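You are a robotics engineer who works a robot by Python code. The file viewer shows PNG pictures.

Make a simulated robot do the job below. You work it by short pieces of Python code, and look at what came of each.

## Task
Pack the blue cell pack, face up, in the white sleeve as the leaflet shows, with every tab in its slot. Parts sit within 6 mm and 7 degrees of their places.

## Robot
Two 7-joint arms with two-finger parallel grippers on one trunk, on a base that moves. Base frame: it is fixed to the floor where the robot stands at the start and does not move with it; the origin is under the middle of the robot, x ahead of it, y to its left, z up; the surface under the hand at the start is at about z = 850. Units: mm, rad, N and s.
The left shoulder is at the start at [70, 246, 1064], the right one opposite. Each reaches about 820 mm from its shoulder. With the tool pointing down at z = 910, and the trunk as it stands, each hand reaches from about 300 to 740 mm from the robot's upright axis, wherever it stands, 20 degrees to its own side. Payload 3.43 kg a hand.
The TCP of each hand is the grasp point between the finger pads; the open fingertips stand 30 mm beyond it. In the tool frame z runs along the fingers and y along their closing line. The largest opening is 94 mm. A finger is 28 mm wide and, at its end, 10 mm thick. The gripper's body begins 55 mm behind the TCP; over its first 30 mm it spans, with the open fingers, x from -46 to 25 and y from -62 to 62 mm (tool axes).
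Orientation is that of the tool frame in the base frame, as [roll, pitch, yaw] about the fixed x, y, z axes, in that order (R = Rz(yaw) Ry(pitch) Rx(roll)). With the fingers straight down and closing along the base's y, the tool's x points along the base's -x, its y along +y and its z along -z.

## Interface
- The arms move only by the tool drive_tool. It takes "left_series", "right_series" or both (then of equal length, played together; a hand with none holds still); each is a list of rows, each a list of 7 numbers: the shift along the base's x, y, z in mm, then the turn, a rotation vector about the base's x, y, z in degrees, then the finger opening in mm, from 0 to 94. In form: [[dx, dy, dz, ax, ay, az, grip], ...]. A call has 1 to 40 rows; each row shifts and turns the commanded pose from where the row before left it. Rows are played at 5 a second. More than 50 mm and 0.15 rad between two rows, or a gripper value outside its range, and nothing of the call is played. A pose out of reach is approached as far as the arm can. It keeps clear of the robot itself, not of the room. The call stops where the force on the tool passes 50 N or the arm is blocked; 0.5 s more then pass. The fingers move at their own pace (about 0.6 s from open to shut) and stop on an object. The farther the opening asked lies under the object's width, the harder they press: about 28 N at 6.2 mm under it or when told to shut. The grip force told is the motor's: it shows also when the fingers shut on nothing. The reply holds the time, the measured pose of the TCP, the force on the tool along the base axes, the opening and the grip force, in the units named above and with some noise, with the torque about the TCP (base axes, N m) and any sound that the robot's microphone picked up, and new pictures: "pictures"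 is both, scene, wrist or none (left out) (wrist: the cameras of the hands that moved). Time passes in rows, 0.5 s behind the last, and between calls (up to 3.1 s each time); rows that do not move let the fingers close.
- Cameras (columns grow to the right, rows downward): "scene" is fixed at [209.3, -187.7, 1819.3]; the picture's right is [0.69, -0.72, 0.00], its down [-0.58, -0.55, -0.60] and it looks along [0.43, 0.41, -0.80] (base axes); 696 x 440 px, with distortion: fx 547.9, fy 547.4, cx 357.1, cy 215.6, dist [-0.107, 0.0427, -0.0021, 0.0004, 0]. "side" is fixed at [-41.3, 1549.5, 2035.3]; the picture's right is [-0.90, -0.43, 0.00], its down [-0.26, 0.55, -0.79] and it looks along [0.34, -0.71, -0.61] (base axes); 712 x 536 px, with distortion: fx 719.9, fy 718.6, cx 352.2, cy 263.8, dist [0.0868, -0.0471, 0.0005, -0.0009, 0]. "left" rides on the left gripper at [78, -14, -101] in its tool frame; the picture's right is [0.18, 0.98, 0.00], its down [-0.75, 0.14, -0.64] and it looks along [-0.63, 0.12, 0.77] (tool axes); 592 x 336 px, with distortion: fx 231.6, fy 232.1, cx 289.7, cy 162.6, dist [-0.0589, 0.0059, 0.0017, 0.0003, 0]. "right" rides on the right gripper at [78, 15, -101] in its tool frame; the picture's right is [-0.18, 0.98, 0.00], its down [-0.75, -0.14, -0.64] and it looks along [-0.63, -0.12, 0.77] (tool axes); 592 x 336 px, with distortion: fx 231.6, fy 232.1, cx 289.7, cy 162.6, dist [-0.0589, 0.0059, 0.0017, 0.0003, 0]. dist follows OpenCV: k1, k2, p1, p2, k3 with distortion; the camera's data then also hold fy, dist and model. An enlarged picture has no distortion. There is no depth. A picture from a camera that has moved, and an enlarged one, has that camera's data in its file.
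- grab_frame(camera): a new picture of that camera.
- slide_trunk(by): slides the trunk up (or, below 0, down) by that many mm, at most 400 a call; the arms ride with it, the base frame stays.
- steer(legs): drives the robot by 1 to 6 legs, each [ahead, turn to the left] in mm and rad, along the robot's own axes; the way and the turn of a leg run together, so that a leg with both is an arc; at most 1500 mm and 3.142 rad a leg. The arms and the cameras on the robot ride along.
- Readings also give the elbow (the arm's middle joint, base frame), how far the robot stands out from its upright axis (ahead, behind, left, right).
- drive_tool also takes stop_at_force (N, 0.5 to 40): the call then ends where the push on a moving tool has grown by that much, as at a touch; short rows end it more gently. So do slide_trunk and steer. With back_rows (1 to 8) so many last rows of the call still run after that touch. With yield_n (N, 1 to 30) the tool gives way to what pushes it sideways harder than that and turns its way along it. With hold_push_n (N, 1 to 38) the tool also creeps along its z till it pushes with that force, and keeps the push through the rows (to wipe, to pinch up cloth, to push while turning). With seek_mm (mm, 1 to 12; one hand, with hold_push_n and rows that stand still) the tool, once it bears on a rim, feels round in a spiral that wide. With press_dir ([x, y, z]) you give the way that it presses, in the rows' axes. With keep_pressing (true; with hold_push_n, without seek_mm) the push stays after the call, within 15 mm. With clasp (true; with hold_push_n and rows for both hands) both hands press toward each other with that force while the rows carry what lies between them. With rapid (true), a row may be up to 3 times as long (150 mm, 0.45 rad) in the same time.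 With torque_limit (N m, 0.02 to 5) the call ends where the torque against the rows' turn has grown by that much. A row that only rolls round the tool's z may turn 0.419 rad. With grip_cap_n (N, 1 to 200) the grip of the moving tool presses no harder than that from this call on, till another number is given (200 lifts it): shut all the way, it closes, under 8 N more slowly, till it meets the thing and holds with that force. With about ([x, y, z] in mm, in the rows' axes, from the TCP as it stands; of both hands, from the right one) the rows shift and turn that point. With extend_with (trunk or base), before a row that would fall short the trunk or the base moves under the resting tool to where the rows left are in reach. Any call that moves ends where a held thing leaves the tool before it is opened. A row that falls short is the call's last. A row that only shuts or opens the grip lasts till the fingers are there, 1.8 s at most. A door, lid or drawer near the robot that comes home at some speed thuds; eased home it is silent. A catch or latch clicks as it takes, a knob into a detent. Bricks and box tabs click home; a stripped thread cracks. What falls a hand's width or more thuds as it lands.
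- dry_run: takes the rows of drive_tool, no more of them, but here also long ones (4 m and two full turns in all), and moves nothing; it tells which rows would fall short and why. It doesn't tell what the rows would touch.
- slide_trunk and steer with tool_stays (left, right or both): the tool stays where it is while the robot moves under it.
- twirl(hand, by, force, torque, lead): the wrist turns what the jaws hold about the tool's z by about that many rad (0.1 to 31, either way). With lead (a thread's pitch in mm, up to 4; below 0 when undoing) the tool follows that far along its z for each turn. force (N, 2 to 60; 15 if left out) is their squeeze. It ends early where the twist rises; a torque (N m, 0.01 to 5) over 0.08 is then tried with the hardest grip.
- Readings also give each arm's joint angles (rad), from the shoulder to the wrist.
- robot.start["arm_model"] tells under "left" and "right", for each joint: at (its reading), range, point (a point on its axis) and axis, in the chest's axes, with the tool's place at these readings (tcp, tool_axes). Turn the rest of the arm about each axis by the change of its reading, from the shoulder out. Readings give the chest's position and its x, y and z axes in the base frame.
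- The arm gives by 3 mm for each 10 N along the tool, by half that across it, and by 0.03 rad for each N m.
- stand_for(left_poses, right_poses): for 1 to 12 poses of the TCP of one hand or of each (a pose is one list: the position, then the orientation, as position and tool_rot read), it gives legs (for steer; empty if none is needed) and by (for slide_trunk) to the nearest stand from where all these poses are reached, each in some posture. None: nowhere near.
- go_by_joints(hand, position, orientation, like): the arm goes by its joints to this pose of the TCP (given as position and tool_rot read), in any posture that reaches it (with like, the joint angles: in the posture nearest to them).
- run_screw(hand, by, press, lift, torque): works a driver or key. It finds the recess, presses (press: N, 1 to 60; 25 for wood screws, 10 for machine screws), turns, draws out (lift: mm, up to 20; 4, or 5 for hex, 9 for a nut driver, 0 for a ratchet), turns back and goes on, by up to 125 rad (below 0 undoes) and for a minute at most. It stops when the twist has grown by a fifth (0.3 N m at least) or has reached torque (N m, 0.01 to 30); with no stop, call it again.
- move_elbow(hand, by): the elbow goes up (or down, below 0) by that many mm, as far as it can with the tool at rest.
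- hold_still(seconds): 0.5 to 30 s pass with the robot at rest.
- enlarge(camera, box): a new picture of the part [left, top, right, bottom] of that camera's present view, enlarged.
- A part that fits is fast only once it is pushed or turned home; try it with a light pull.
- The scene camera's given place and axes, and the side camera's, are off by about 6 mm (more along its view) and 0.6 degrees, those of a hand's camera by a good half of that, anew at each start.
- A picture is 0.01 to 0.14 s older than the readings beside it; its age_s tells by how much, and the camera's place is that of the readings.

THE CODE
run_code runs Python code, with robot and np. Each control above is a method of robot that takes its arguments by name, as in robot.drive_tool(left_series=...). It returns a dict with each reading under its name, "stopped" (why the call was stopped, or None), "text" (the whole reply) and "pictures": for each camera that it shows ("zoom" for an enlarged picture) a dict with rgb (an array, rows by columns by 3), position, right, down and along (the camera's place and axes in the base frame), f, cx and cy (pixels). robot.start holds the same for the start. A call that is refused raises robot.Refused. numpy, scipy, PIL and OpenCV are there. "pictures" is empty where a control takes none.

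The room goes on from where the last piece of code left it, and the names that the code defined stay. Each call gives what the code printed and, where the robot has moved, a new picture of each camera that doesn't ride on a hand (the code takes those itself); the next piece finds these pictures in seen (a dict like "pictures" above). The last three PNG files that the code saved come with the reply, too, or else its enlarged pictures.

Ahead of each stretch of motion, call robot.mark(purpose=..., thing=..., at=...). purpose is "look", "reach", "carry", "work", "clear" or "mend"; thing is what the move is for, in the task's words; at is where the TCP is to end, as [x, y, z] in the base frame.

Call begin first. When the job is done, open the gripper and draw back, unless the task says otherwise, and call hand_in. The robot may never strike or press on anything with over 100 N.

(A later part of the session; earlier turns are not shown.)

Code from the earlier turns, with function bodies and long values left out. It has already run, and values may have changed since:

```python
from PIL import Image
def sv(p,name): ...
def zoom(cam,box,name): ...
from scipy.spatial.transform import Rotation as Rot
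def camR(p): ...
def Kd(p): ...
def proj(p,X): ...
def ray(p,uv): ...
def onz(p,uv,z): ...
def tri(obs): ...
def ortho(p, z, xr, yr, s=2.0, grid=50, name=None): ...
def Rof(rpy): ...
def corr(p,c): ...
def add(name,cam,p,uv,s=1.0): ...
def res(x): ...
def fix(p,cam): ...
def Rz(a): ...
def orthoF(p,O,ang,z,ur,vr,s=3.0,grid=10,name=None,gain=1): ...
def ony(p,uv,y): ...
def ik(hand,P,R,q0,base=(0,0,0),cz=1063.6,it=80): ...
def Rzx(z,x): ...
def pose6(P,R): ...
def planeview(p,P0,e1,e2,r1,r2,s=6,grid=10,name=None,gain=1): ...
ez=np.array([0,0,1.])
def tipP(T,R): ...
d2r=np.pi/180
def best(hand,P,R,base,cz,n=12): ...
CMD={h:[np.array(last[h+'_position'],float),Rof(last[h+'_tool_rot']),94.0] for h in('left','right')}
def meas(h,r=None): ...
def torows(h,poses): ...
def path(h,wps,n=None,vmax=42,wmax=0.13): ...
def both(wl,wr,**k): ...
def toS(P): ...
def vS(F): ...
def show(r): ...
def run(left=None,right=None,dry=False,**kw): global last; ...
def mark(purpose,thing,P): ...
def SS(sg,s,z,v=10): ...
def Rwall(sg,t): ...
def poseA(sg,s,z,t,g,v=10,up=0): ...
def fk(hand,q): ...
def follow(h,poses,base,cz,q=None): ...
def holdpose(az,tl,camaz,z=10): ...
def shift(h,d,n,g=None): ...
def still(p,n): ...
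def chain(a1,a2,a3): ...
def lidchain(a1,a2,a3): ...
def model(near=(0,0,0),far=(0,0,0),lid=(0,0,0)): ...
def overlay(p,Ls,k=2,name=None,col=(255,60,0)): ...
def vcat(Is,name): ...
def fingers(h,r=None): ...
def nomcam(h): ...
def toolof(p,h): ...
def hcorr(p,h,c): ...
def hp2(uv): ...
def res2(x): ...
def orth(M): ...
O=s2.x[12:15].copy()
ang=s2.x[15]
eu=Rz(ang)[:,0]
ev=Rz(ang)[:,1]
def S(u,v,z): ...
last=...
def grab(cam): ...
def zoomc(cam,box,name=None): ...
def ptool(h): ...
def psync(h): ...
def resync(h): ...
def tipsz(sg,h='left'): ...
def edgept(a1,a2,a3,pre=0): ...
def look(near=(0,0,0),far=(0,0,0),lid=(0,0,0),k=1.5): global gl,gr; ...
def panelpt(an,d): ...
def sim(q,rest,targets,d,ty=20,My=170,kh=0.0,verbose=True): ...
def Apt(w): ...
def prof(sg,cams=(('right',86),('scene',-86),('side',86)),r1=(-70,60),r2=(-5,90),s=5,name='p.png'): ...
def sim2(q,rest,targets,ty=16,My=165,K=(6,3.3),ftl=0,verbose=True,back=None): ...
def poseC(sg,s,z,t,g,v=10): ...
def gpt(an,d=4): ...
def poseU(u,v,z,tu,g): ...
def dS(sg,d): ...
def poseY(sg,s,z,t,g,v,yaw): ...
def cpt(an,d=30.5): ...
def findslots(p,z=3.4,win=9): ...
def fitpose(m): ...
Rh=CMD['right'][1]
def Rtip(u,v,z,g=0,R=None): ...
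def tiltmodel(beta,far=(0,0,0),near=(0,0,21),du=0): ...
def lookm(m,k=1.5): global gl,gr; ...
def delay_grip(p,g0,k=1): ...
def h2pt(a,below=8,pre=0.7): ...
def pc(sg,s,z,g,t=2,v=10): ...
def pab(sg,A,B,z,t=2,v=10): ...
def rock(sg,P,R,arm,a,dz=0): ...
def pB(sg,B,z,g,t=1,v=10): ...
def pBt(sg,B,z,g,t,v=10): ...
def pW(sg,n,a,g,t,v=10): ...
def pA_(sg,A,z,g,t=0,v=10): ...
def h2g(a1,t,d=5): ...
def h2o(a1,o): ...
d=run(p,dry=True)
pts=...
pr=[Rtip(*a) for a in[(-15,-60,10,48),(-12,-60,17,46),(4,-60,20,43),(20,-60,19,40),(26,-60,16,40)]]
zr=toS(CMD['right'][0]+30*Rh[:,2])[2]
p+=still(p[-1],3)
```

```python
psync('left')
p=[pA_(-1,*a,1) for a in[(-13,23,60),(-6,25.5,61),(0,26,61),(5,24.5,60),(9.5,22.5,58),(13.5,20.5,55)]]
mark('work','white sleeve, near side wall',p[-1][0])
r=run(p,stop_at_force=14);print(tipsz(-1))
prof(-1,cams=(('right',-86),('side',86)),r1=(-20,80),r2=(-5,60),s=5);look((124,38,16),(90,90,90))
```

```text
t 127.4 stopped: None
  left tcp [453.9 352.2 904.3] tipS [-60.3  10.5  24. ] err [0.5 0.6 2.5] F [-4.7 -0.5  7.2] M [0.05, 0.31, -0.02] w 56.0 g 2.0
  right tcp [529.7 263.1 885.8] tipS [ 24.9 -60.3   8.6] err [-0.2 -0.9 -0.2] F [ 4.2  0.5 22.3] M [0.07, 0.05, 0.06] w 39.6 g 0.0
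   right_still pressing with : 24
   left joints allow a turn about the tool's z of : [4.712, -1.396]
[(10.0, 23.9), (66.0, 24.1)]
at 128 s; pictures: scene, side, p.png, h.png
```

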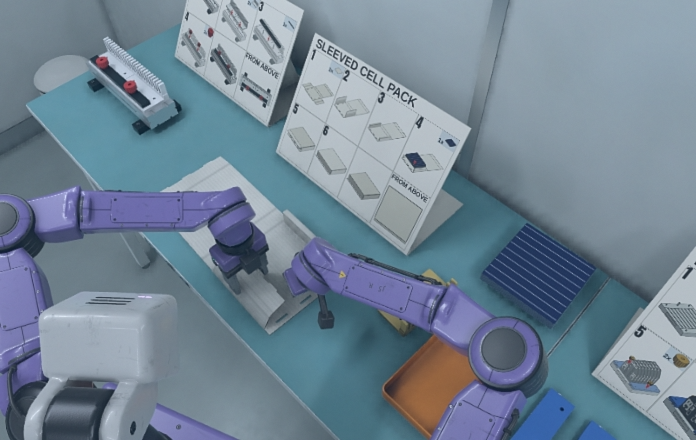

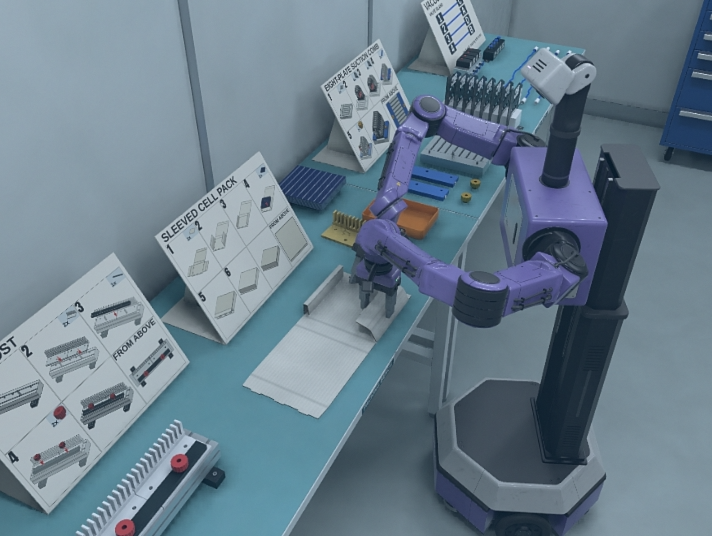

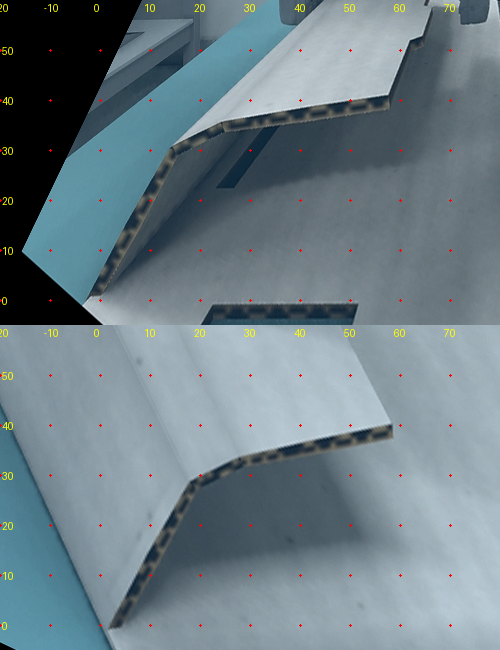

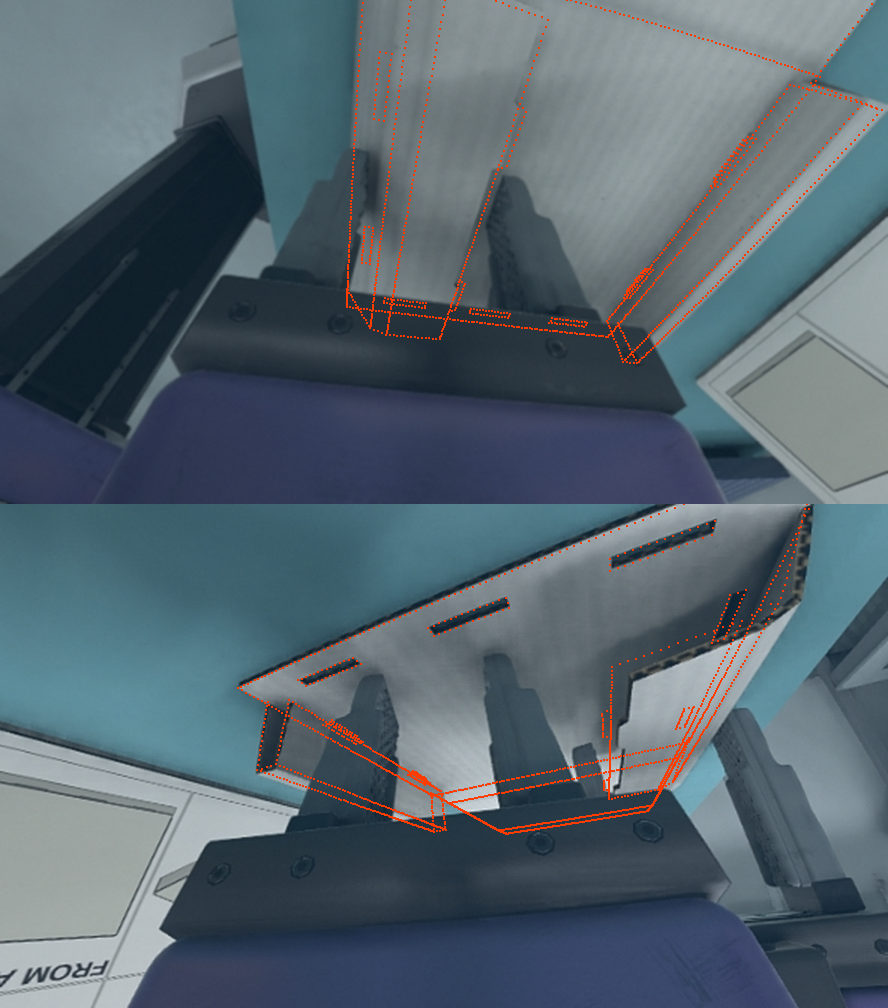

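```python
psync('left');CMD['left'][0]=CMD['left'][0]+dS(-1,(1,-2))
p=[pab(-1,*a,1) for a in[(14.5,65.5,24),(15.5,62.5,25),(16.5,59.5,25.5),(16.5,59.5,25.5),(12.5,55.5,25.5),(8,51,25.5),(3.5,43.5,24.5),(1,37,23.5),(0,32,22.5),(-0.5,28.5,21)]]
mark('work','white sleeve, near side wall',p[-1][0])
r=run(p+still(p[-1],1));print(tipsz(-1))
prof(-1,cams=(('right',-86),('side',86)),r1=(-20,80),r2=(-5,60),s=5)
```

```text
t 130.6 stopped: None
  left tcp [427.7 352.9 902.3] tipS [-86.4   9.6  22. ] err [ 1.3 -0.5  0.5] F [-1.4  1.3  4.6] M [0.1, 0.13, 0.02] w 32.2 g 12.5
  right tcp [529.7 263.1 885.8] tipS [ 25.  -60.4   8.5] err [-0.2 -0.9 -0.2] F [ 2.4 -0.6 23.5] M [0.02, 0.07, 0.04] w 39.6 g 0.1
   right_still pressing with : 24
   left joints allow a turn about the tool's z of : [4.712, -1.396]
[(-5.2, 23.3), (27.0, 23.5)]
at 131 s; pictures: scene, side, p.png
```

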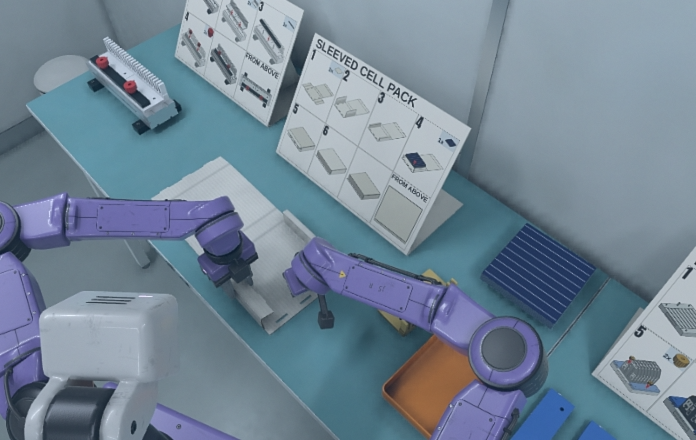

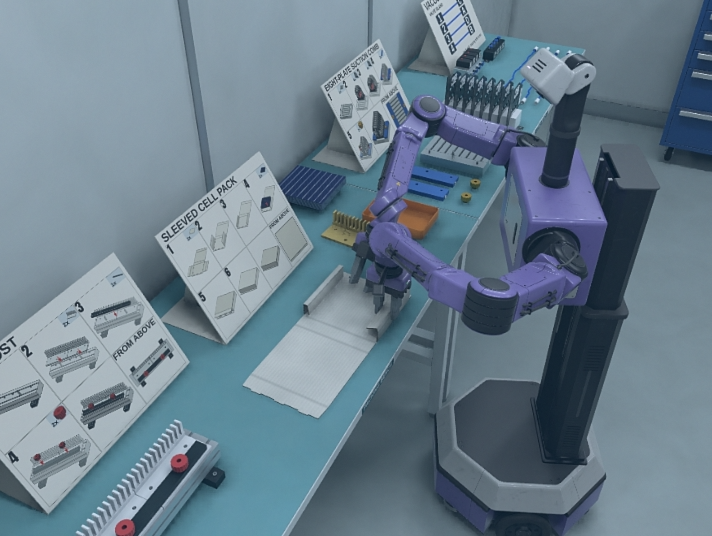

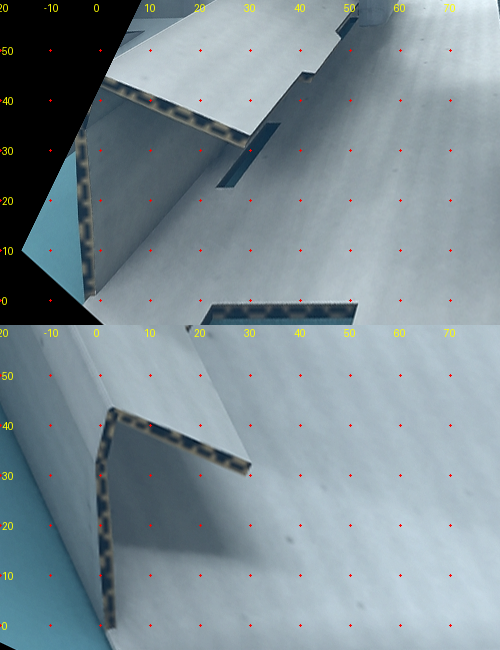

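```python
psync('left');CMD['left'][0]=CMD['left'][0]+dS(-1,(0.3,-1.2))
p=[pc(-1,*a) for a in[(14,19,29,1),(14,15,29,3),(12.5,11,26,6),(10.5,8,23,9),(8.5,7,20,12)]]
mark('work','white sleeve, near side wall',p[-1][0])
r=run(p);print(tipsz(-1))
prof(-1,cams=(('right',-86),('side',86)),r1=(-20,70),r2=(-5,50),s=7)
```

```text
t 132.6 stopped: stopped in row 5 (left hand): the held thing left the tool; the commanded pose is now the measured one
  left tcp [416.7 355.  887.8] tipS [-91.9  11.    8.1] err [1.4 0.8 0.7] F [-2.9  0.9 -0.9] M [-0.03, 0.12, 0.01] w 18.7 g 4.4
  right tcp [529.7 263.1 885.8] tipS [ 24.9 -60.4   8.5] err [-0.2 -0.9 -0.2] F [ 2.3 -1.4 24.9] M [-0.02, 0.09, 0.03] w 39.6 g 0.1
   right_still pressing with : 24
   left joints allow a turn about the tool's z of : [4.887, -1.222]
   stopped in row 5 (left hand) : the held thing left the tool; the commanded pose is now the measured one
[(-3.7, 7.2), (14.6, 10.9)]
at 133 s; pictures: scene, side, p.png
```

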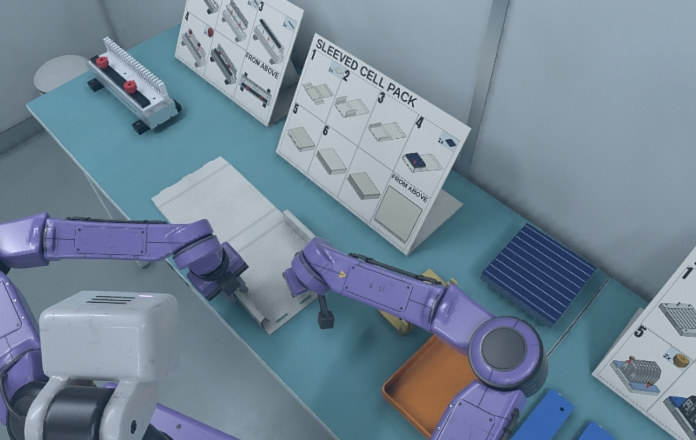

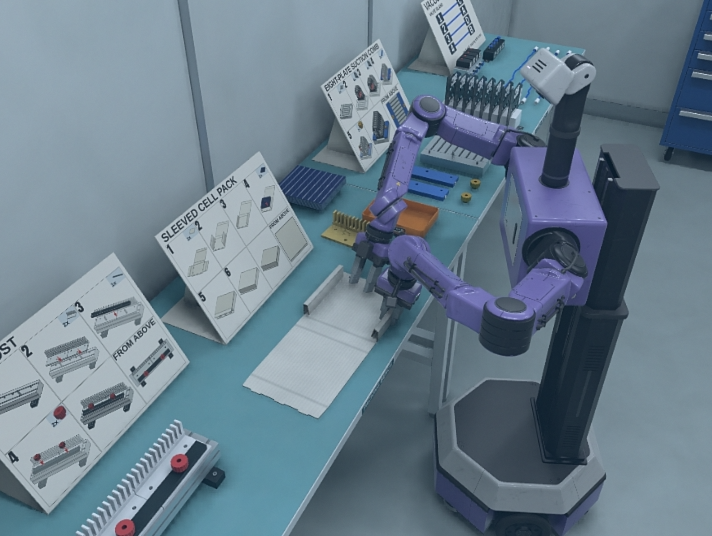

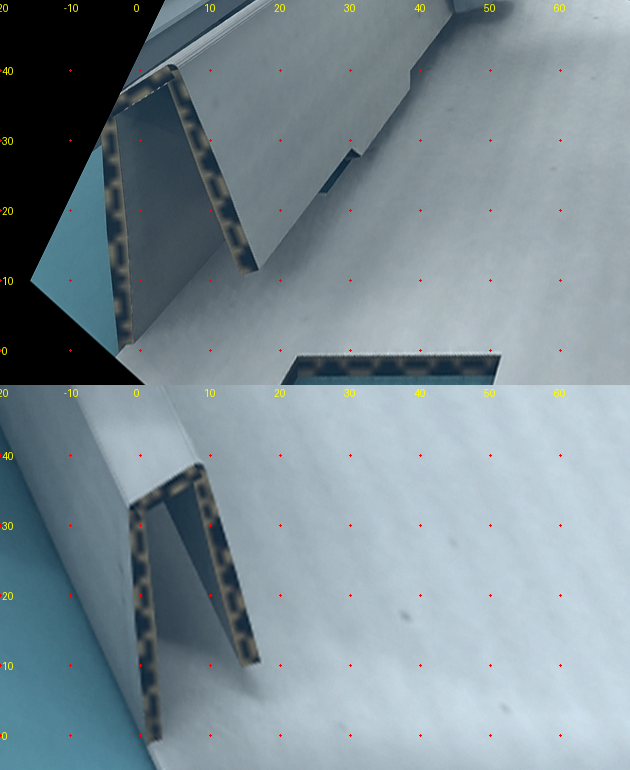

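```python
psync('left');CMD['left'][1]=meas('left')[1]
p=[pc(-1,*a) for a in[(9.5,11,20,6),(9.5,14.5,20,1),(7.5,13.3,17,-1),(5.8,12,13,-1),(4.8,11,9,-1),(4.8,11,9,-1)]]
mark('work','white sleeve, near wall tabs',p[-1][0])
r=run(p);print(tipsz(-1))
prof(-1,cams=(('right',-86),('side',86)),r1=(-20,70),r2=(-5,50),s=7)
```

```text
t 133.9 stopped: None
  left tcp [421.4 355.6 890.7] tipS [-93.5  11.7  10.4] err [ 3.   1.7 -1.1] F [ 2.  -0.2  1.6] M [-0.03, -0.06, 0.01] w 13.8 g 16.5
  right tcp [529.7 263.1 885.8] tipS [ 24.9 -60.4   8.5] err [-0.2 -0.9 -0.2] F [ 1.6  0.3 25. ] M [0.04, 0.05, -0.04] w 39.6 g 0.0
   right_still pressing with : 24
   left joints allow a turn about the tool's z of : [4.712, -1.396]
[(-2.8, 13.2), (11.0, 13.0)]
at 134 s; pictures: scene, side, p.png
```

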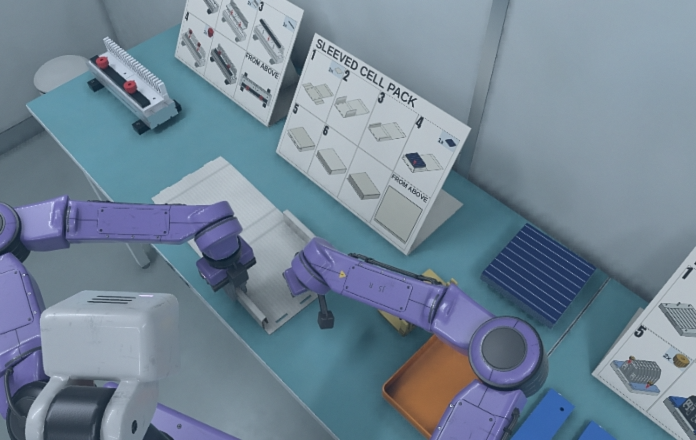

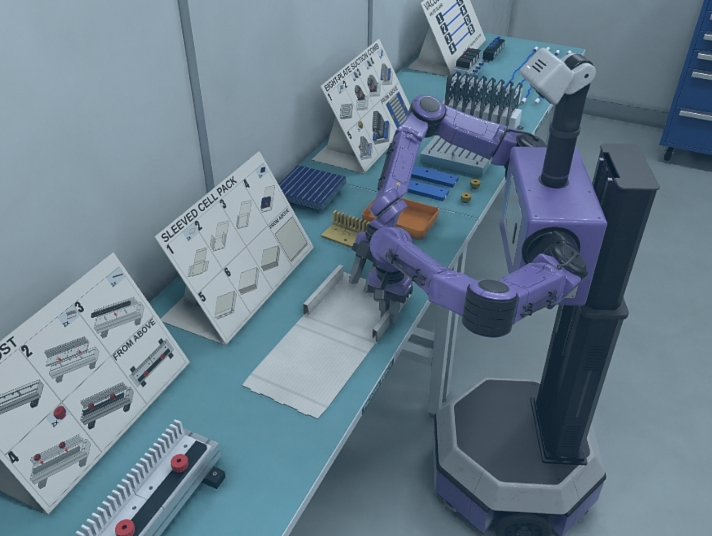

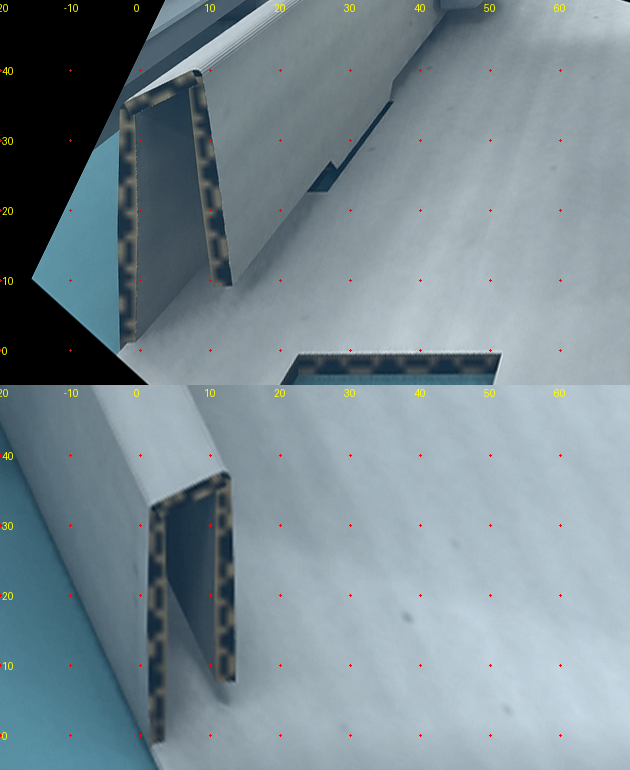

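```python
P,R,g=CMD['left']
Q=Rot.from_rotvec(ev*2.5*d2r).as_matrix()
p=[(P+dS(-1,(-0.3,0)),Q@R,12),(P+dS(-1,(-0.3,0)),Q@R,12)]
r=run(p);print(tipsz(-1))
prof(-1,cams=(('right',-86),('side',86)),r1=(-20,70),r2=(-5,50),s=6,name='p2.png')
psync('right');CMD['right'][0]=CMD['right'][0]-ez*10
pr=[Rtip(*a) for a in[(25,-60,12,38),(20,-60,26,28),(2,-60,44,14),(-26,-59,57,2),(-56,-58,62,0),(-78,-57,60,0),(-88,-57,55,0)]]
d=run(right=pr,dry=True)
if 'every row' in d['text']:
    mark('reach','white sleeve, near wall tabs',pr[-1][0])
    r=run(right=pr);psync('right');print(toS(CMD['right'][0]+30*Rh[:,2]))
    prof(-1,cams=(('right',-86),('side',86)),r1=(-30,60),r2=(-5,65),s=6)
```

```text
t 134.6 stopped: None
  left tcp [421.1 355.7 890.4] tipS [-95.1  11.7  10.1] err [ 3.   1.8 -1.4] F [ 2.9 -0.3  1.9] M [0.11, -0.07, 0.0] w 13.9 g 9.1
  right tcp [529.7 263.1 885.8] tipS [ 24.9 -60.4   8.5] err [-0.2 -0.9 -0.2] F [-0.   0.7 24.3] M [0.09, 0.06, -0.04] w 39.6 g 0.0
   right_still pressing with : 24
   left joints allow a turn about the tool's z of : [4.712, -1.396]
[(-5.2, 13.0), (8.7, 12.2)]
every row is in reach
t 136.4 stopped: None
  left tcp [421.4 356.1 890.4] tipS [-95.   12.1  10.2] err [ 3.2  2.2 -1.4] F [-1.9 -1.3  3.6] M [-0.06, -0.04, -0.03] w 13.9 g 9.6
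  right tcp [417.9 274.5 932.1] tipS [-87.6 -57.1  54.6] err [ 0.5  0.  -0.3] F [-0.   0.4  0.2] M [-0.0, 0.02, 0.02] w 0.2 g 21.7
   right joints allow a turn about the tool's z of : [2.618, -0.524]
[-86.4 -57.3  55. ]
at 136 s; pictures: scene, side, p2.png, p.png
```

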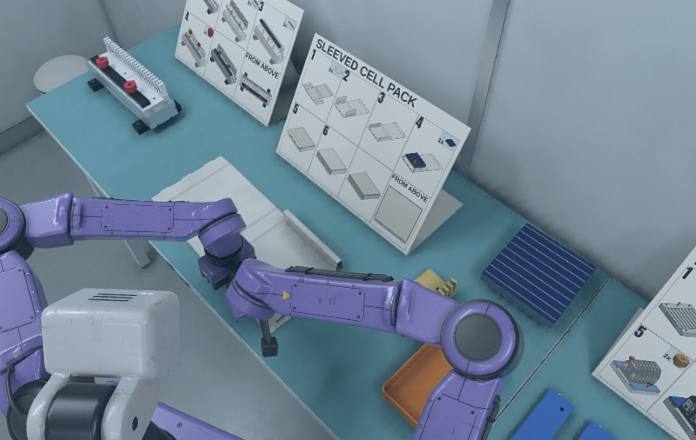

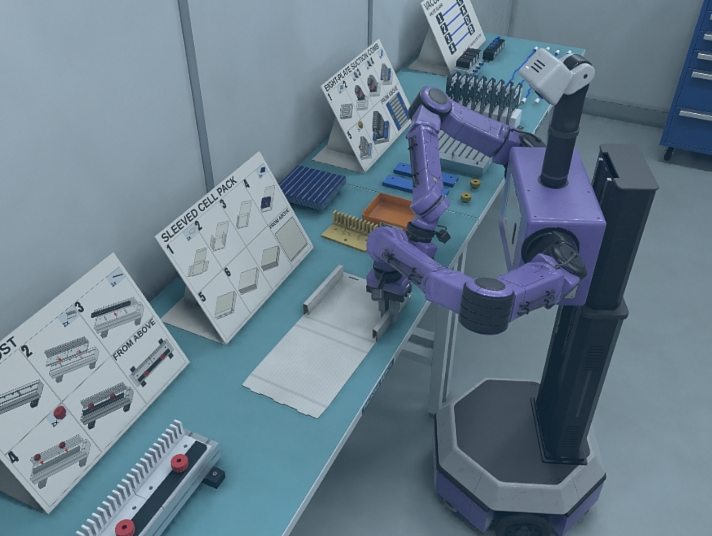

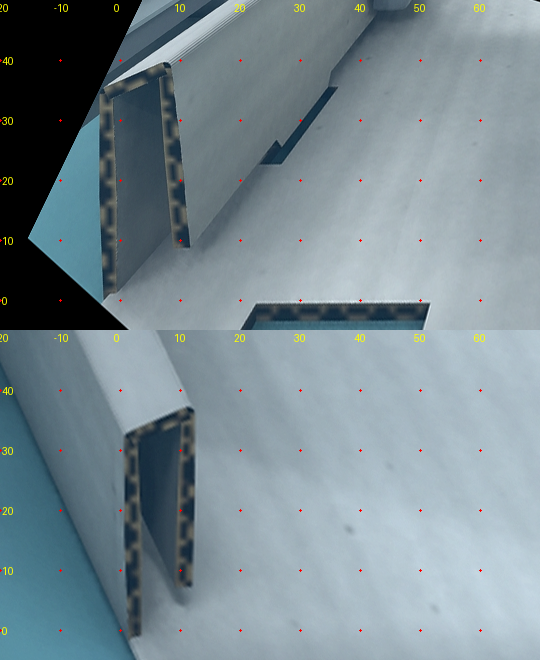

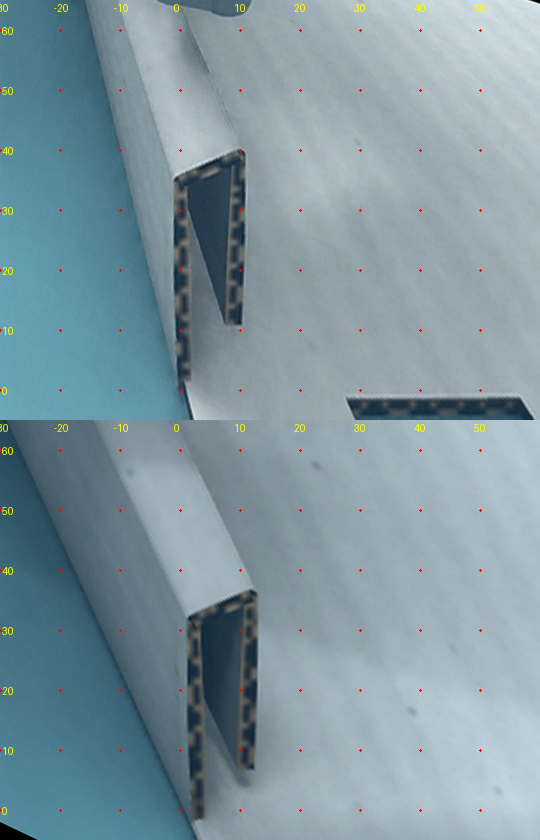

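```python
P,R,g=CMD['left']
Q=Rot.from_rotvec(-ev*1.0*d2r).as_matrix()
pr=[Rtip(-87,-57,z,0) for z in(51,48,46,44,42,40,38,36,34,32.5,31)]
pl=still((P,Q@R,12),len(pr))
mark('work','white sleeve, near wall tabs',Rtip(-87,-57,42.5)[0])
r=run(pl,pr,stop_at_force=24);print(toS(ptool('right')[0]+30*Rh[:,2]))
prof(-1,cams=(('right',-86),('side',86)),r1=(-30,60),r2=(-5,65),s=6)
```

```text
t 139.2 stopped: stopped in row 11 (right hand): the force on the tool changed by as much as was asked; the commanded pose now lies on the row's line, as far along as the tool got
  left tcp [420.6 355.  889.8] tipS [-95.3  11.    9.5] err [ 2.5  1.1 -2. ] F [-1.1 -3.2  2.1] M [0.02, -0.09, 0.0] w 13.3 g 7.2
  right tcp [418.3 274.2 920. ] tipS [-86.9 -57.4  42.6] err [-0.1 -0.3 11.6] F [1.1 0.1 3.2] M [-0.03, -0.04, -0.02] w 0.2 g 21.9
   left joints allow a turn about the tool's z of : [4.712, -1.396]
   right joints allow a turn about the tool's z of : [2.793, -0.524]
   heard : click, click
   stopped in row 11 (right hand) : the force on the tool changed by as much as was asked; the commanded pose now lies on the row's line, as far along as the tool got
[-87.4 -57.5  43.9]
at 139 s; pictures: scene, side, p.png
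```

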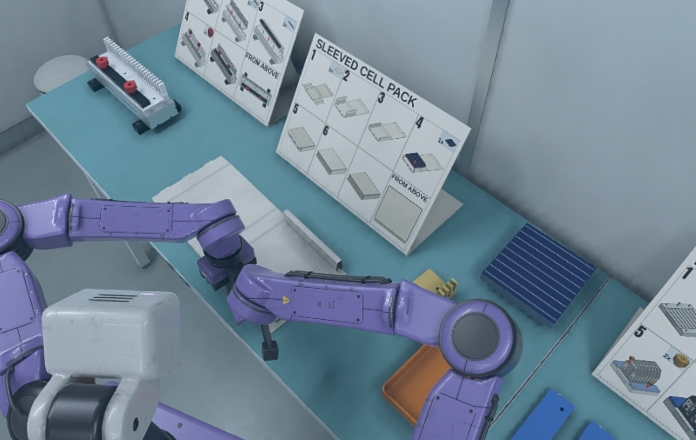

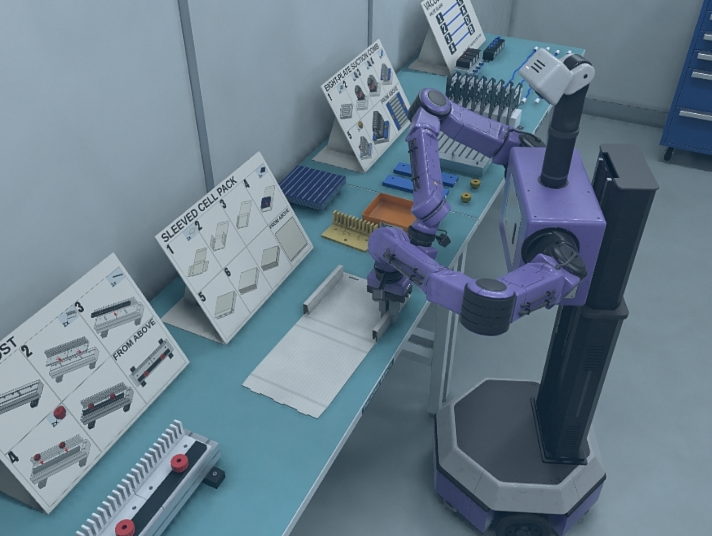

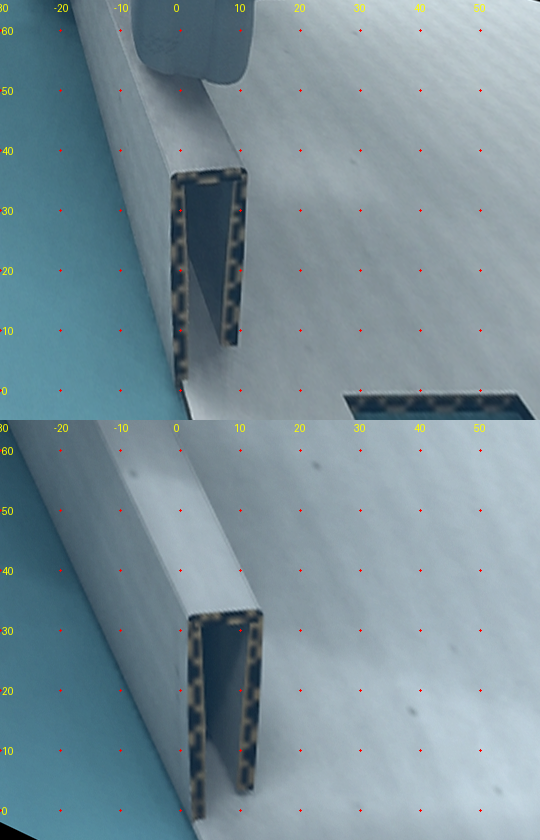

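```python
pr=[Rtip(*a) for a in[(-87.4,-57.5,48,0),(-86,-60,62,0),(-78,-72,85,0),(-62,-92,108,0),(-45,-112,125,0),(-35,-124,134,0)]]
mark('clear','white sleeve, near side wall',pr[-1][0])
r=run(right=pr)
P,R,g=CMD['left'];dth=13.5*d2r;dT=np.array([-27,-16,0.])
fs=np.cumsum([1,2,3,3,3,3,2,1])/18
p=[(P+dT*f+ez*0.5,Rz(dth*f)@R,12) for f in fs]
d=run(p,dry=True)
if 'every row' in d['text']:
    mark('carry','white sleeve',p[-1][0])
    Pa=ptool('left')[0]
    r=run(p)
    Pb=ptool('left')[0]
    O=Pb+Rz(dth)@(O-1.0*eu+1.0*ev-Pa);O[2]=853.7;ang+=dth;eu=Rz(ang)[:,0];ev=Rz(ang)[:,1];print(O,ang/d2r)
    P,R,g=CMD['left']
    p=[(P,R,24),(P+ez*2,R,32),(P+ez*12,R,36),(P+ez*28,R,36),(P+ez*48+eu*8,R,36),(P+ez*66+eu*28,R,30)]
    mark('clear','white sleeve, near side wall',p[-1][0])
    r=run(p)
    for h in('left','right'):
        m=findslots(grab(h));print(h,[(a,np.round(np.subtract(b,a),1).tolist()) for a,b in m])
    look((90,90,90),(90,90,90));zoomc('side',[255,245,445,435],'z1.png')
```

```text
t 140.9 stopped: None
  left tcp [421.2 355.3 891.4] tipS [-94.6  11.3  11.1] err [ 1.4  0.5 -0.6] F [ 0.3 -0.8  1.8] M [0.0, -0.05, -0.05] w 13.2 g 7.7
  right tcp [ 464.8  204.  1011.2] tipS [ -35.9 -124.2  133.7] err [-0.8 -0.1 -0.2] F [ 0.2 -0.5  0.2] M [0.02, -0.01, 0.0] w 0.2 g 21.9
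   right joints allow a turn about the tool's z of : [6.283, -0.175]
every row is in reach
t 143.9 stopped: None
  left tcp [391.8 339.4 891. ] tipS [-122.7   -6.9   10.7] err [-1.   0.4 -1.5] F [0.6 0.8 0.8] M [0.14, -0.09, -0.12] w 13.2 g 7.6
  right tcp [ 465.3  204.2 1010.9] tipS [ -35.4 -124.1  133.4] err [-0.4  0.2 -0.5] F [-0.   0.4  0.1] M [-0.02, 0.04, 0.01] w 0.2 g 21.5
   left joints allow a turn about the tool's z of : [4.887, -1.047]
[485.4 344.1 853.7] 9.505985325876422
t 145.9 stopped: None
  left tcp [420.4 344.7 957.4] tipS [-65.2  11.1  77.1] err [ 0.2  1.1 -1.1] F [-0.3  0.1  0.1] M [-0.01, 0.01, -0.01] w 29.8 g 0.0
  right tcp [ 465.3  204.3 1010.9] tipS [ -36.8 -123.5  133.4] err [-0.3  0.4 -0.5] F [ 0.4 -0.4  0.3] M [0.0, 0.01, 0.03] w 0.2 g 21.9
   left joints allow a turn about the tool's z of : [4.712, -1.222]
left [((-60, -91.5), [-3.1, 1.5]), ((60, -91.5), [-2.3, -0.9])]
right [((0, -91.5), [-0.1, -1.2]), ((60, -91.5), [0.4, -1.9])]
at 146 s; pictures: scene, side, h.png, z1.png
```

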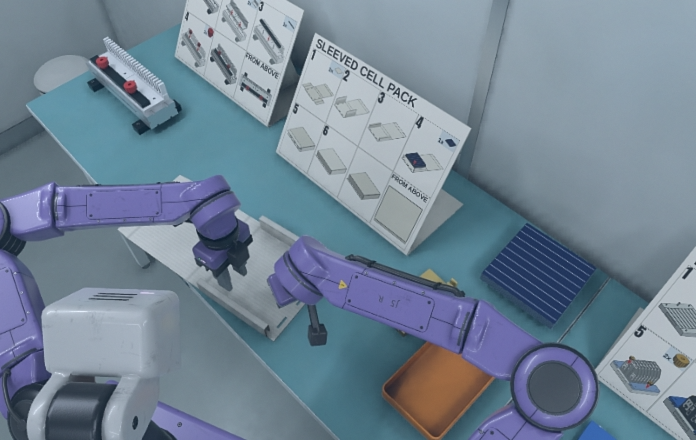

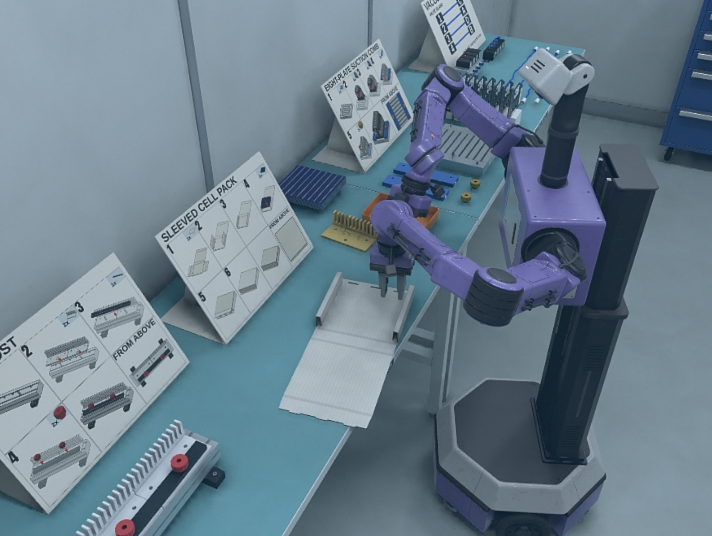

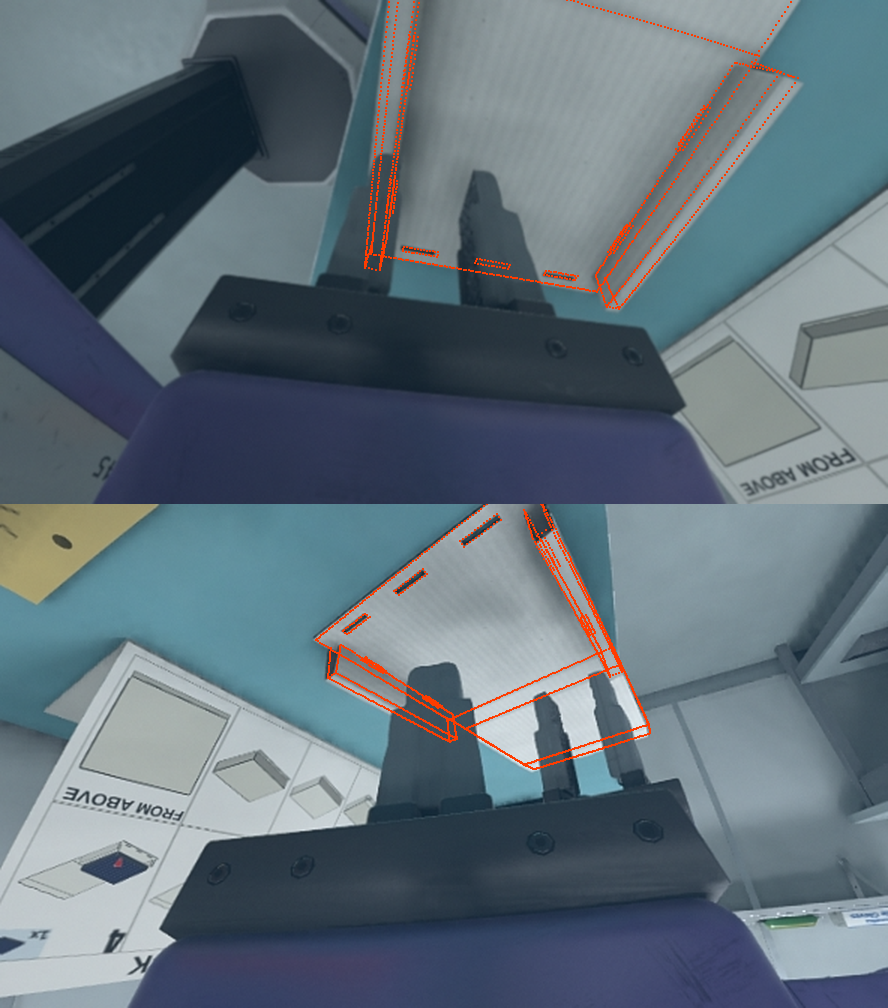

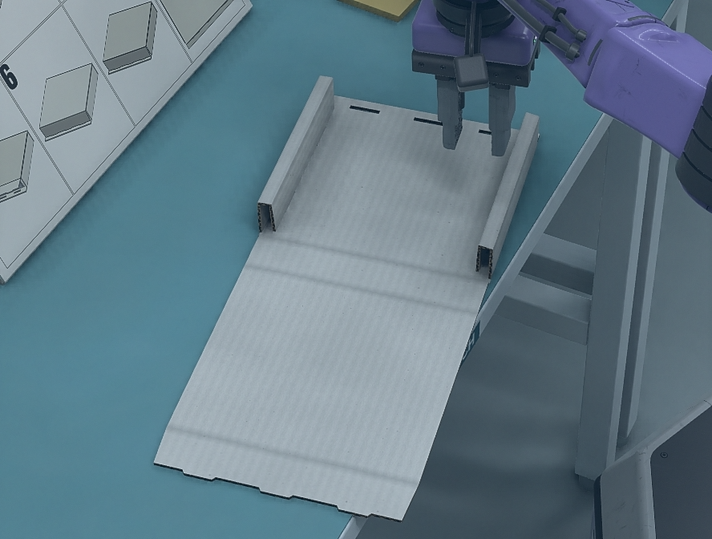

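```python
def prof2(name='p.png',cam='side',v=86):
    Is=[]
    for sg in(-1,1):
        prof(sg,cams=((cam,v),),r1=(-15,35),r2=(-5,45),s=8,name='tmp.jpg');Is.append(Image.open('tmp.jpg').copy())
    o=Image.new('RGB',(sum(i.width for i in Is),Is[0].height));x=0
    for i in Is: o.paste(i,(x,0));x+=i.width
    o.save(name)
prof2()
zp=zoomc('scene',[470,210,610,335])
ortho(zp,893.3,(755,955),(-160,40),4,20,'o1.png')
PK=np.array([854.3,-62,871.]);pyaw=0.8*d2r
def clasp(C,yaw,pitch=40,gap=0,camtop=(True,False),zlow=2,lean=0,half=83):
    f=Rz(yaw)[:,0];l=Rz(yaw)[:,1];ph=pitch*d2r;out=[]
    for k,top in zip((1,-1),camtop):
        z=f*np.sin(ph)-ez*np.cos(ph);x=f*np.cos(ph)+ez*np.sin(ph)
        R=Rot.from_rotvec(-k*f*lean*d2r).as_matrix()@Rzx(z,x if top else -x)
        tip=np.array(C)+l*k*(half+10+gap)-1.2*f+ez*zlow+14*x
        out.append((tip-30*R[:,2],R,0))
    return out
def ikinfo(h,p,base,cz,q0=None):
    q,e,m,el=ik(h,p[0],p[1],last[h+'_joint angles'] if q0 is None else q0,base,cz,150);return q,f"{np.round(q,2).tolist()} e{e:.0f} m{m:.2f} el{np.round(el).tolist()}"
for hd_ in(-0.05,-0.15):
  for pitch in(35,42):
    a=clasp(PK,pyaw,pitch,camtop=(True,False));b=clasp(PK,pyaw,pitch,camtop=(False,True))
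    print(hd_,pitch);base=(100,20,hd_)
    print('  Ltop',ikinfo('left',a[0],base,1064)[1]);print('  Rlow',ikinfo('right',a[1],base,1064)[1]);print('  Rtop',ikinfo('right',b[1],base,1064,[1.8,.3,1.2,1,1.3,1,0])[1])
for hd_ in(0.38,0.6):
    a=clasp(S(0,0,3.4),ang,40,camtop=(True,False));b=clasp(S(0,0,3.4),ang,40,camtop=(False,True));base=(100,20,hd_);print('place',hd_)
    print('  Ltop',ikinfo('left',a[0],base,1064)[1]);print('  Rlow',ikinfo('right',a[1],base,1064)[1]);print('  Rtop',ikinfo('right',b[1],base,1064,[1.8,.3,1.2,1,1.3,1,0])[1])
```

```text
-0.05 35
  Ltop [1.71, 0.03, 1.22, 0.76, 1.12, 1.19, 0.58] e0 m0.43 el[470.0, 230.0, 1095.0]
  Rlow [1.79, 0.26, 1.08, 0.91, 1.38, 1.0, -2.75] e0 m0.25 el[437.0, -293.0, 1114.0]
  Rtop [1.73, 0.29, 1.22, 0.91, 1.24, 1.07, 0.37] e0 m0.69 el[438.0, -299.0, 1100.0]
-0.05 42
  Ltop [1.74, 0.11, 1.18, 0.95, 0.97, 1.11, 0.82] e0 m0.51 el[470.0, 252.0, 1102.0]
  Rlow [1.81, 0.34, 1.07, 1.09, 1.18, 0.88, -2.5] e0 m0.50 el[430.0, -316.0, 1117.0]
  Rtop [1.75, 0.37, 1.18, 1.09, 1.08, 0.94, 0.61] e0 m0.77 el[431.0, -321.0, 1104.0]
-0.15 35
  Ltop [1.78, 0.25, 1.15, 1.0, 1.09, 1.19, 0.71] e0 m0.65 el[493.0, 254.0, 1113.0]
  Rlow [1.71, 0.03, 1.15, 0.62, 1.44, 1.04, -2.93] e0 m0.07 el[421.0, -258.0, 1091.0]
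  Rtop [1.66, 0.04, 1.28, 0.62, 1.29, 1.09, 0.2] e0 m0.44 el[422.0, -261.0, 1082.0]
-0.15 42
  Ltop [1.81, 0.29, 1.11, 1.15, 0.93, 1.12, 0.93] e0 m0.70 el[491.0, 269.0, 1118.0]
  Rlow [1.74, 0.14, 1.12, 0.88, 1.27, 0.88, -2.64] e0 m0.36 el[415.0, -292.0, 1101.0]
  Rtop [1.69, 0.16, 1.25, 0.87, 1.15, 0.94, 0.48] e0 m0.57 el[415.0, -297.0, 1089.0]
place 0.38
  Ltop [2.13, 1.36, 0.88, 2.33, 0.7, 1.07, 0.67] e0 m0.18 el[45.0, 563.0, 1092.0]
  Rlow [1.97, -0.02, 1.2, 1.82, 0.71, 1.73, -1.57] e0 m0.38 el[495.0, -51.0, 1167.0]
  Rtop [1.92, -0.0, 1.24, 1.82, 0.64, 1.79, 1.53] e0 m0.40 el[502.0, -54.0, 1153.0]
place 0.6
  Ltop [2.0, 0.93, 1.01, 2.13, 0.84, 0.91, 0.77] e0 m0.38 el[46.0, 545.0, 1130.0]
  Rlow [2.06, 0.19, 1.1, 2.02, 0.75, 1.76, -1.43] e0 m0.49 el[529.0, -21.0, 1189.0]
  Rtop [2.0, 0.22, 1.14, 2.02, 0.67, 1.83, 1.66] e0 m0.49 el[538.0, -24.0, 1174.0]
at 146 s; pictures: p.png, o1.png
```

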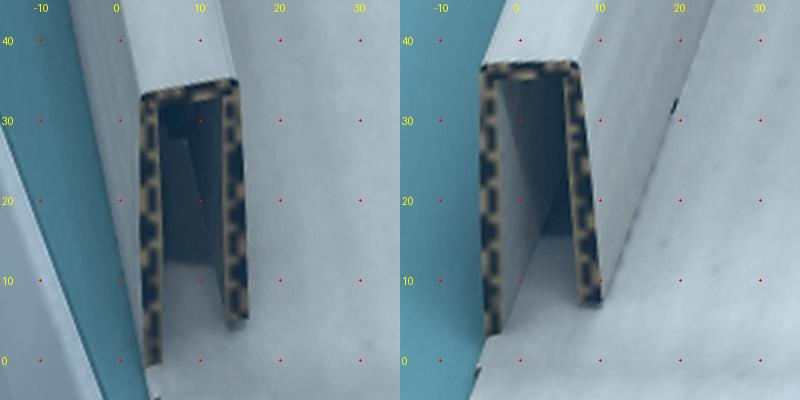

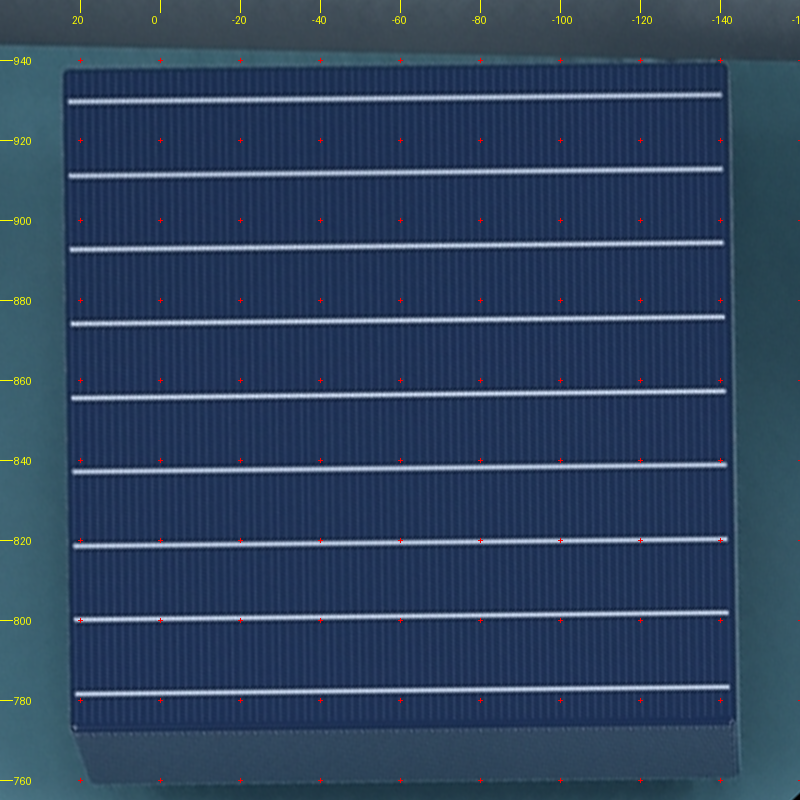

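```python
def reframe(du,dv,da,c=(0,0)):
    global O,ang,eu,ev
    C=S(c[0],c[1],3.4);O=C+Rz(da*d2r)@(O-C)+du*eu+dv*ev;ang+=da*d2r;eu=Rz(ang)[:,0];ev=Rz(ang)[:,1]
reframe(0,0,-0.95,(-94,11))
psync('left');oo=np.array([-1.3,0.8])
p=[pc(-1,s,z,g,0,3) for s,z,g in[(28,70,20),(17,60,8),(10,50,0),(8,43,0)]]
mark('mend','white sleeve, near wall tabs',pc(-1,8,36,0,0,3)[0])
r=run(p);print(tipsz(-1));psync('left')
p=[pc(-1,8,40,0,-3,3)]*5
r=run(p,hold_push_n=20,press_dir=[0,0,-1],keep_pressing=True);print(tipsz(-1))
prof2()
```

```text
t 147.2 stopped: None
  left tcp [395.5 331.9 922.5] tipS [-90.6   2.5  42.2] err [ 1.7 -0.2 -1.6] F [-0.7  1.   0. ] M [0.01, 0.01, -0.04] w 0.0 g 21.5
  right tcp [ 464.7  204.1 1010.4] tipS [ -35.3 -122.6  132.9] err [-0.9  0.2 -1. ] F [-0.4  1.3  0.6] M [-0.01, 0.0, -0.04] w 0.2 g 22.2
   left joints allow a turn about the tool's z of : [4.887, -1.047]
[(5.9, 42.7), (5.9, 42.7)]
t 148.3 stopped: None
  left tcp [396.8 331.6 915.8] tipS [-90.8   2.3  35.5] err [ 1.4 -0.7 -5.3] F [-1.2 -0.9 18.6] M [0.07, 0.06, 0.06] w 0.0 g 22.0
  right tcp [ 462.9  203.6 1010. ] tipS [ -37.1 -122.8  132.5] err [-2.8  0.  -1.4] F [ 0.2 -0.6  0.8] M [-0.02, 0.01, -0.02] w 0.2 g 22.3
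   left_mean force : [-1.02, -0.1, 16.63]
   left_still pressing with : 20
   right_mean force : [-0.08, -0.02, -0.1]
   left joints allow a turn about the tool's z of : [4.887, -1.047]
[(6.2, 38.1), (6.2, 38.1)]
at 148 s; pictures: scene, side, p.png
```

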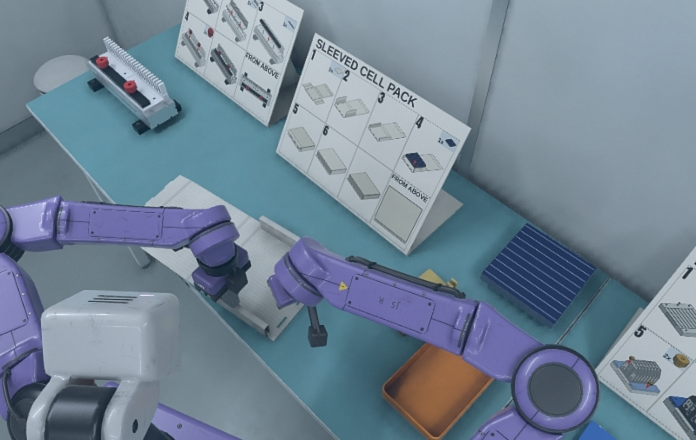

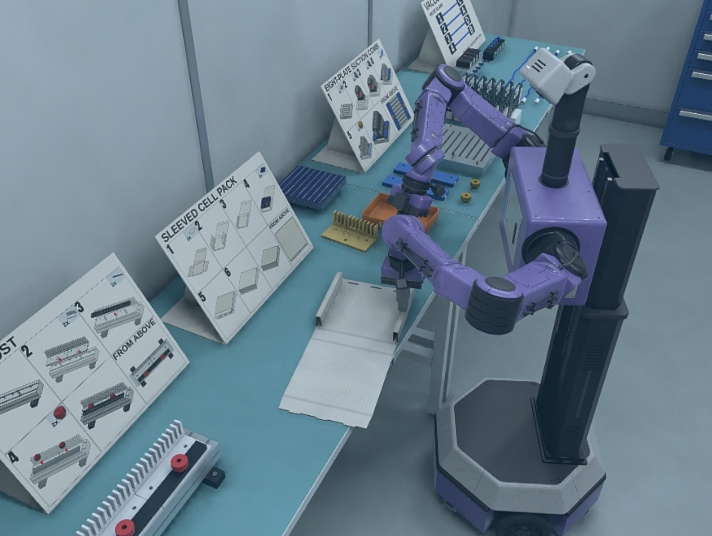

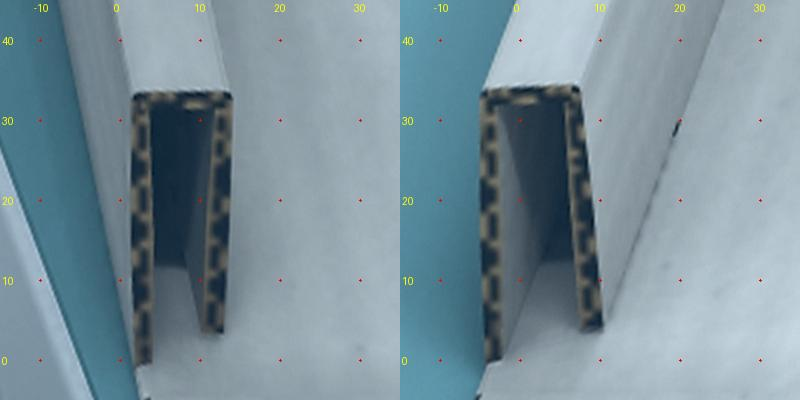

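```python
P,R,g=CMD['left']
p=[(P+dS(-1,(d,0)),R,0) for d in(-2,-4.5,-6.5,-7,-7,-7,-5,-2.5,-0.5,0.6,0.6)]
mark('work','white sleeve, near wall tabs',P)
r=run(p,hold_push_n=22,press_dir=[0,0,-1],keep_pressing=True);print(tipsz(-1))
prof2()
```

```text
t 150.7 stopped: None
  left tcp [396.7 331.6 915.5] tipS [-90.8   2.4  35.2] err [ 1.4 -0.9 -2.9] F [-0.9 -0.9 21.8] M [0.03, 0.04, 0.01] w 0.0 g 22.0
  right tcp [ 462.9  202.5 1011.5] tipS [ -37.2 -123.9  134. ] err [-2.9 -1.1  0.1] F [-0.1 -0.5  0.6] M [0.01, 0.02, 0.04] w 0.2 g 22.1
   left_still pressing with : 22
   left joints allow a turn about the tool's z of : [4.887, -1.047]
[(6.1, 37.8), (6.1, 37.8)]
at 151 s; pictures: scene, side, p.png
```

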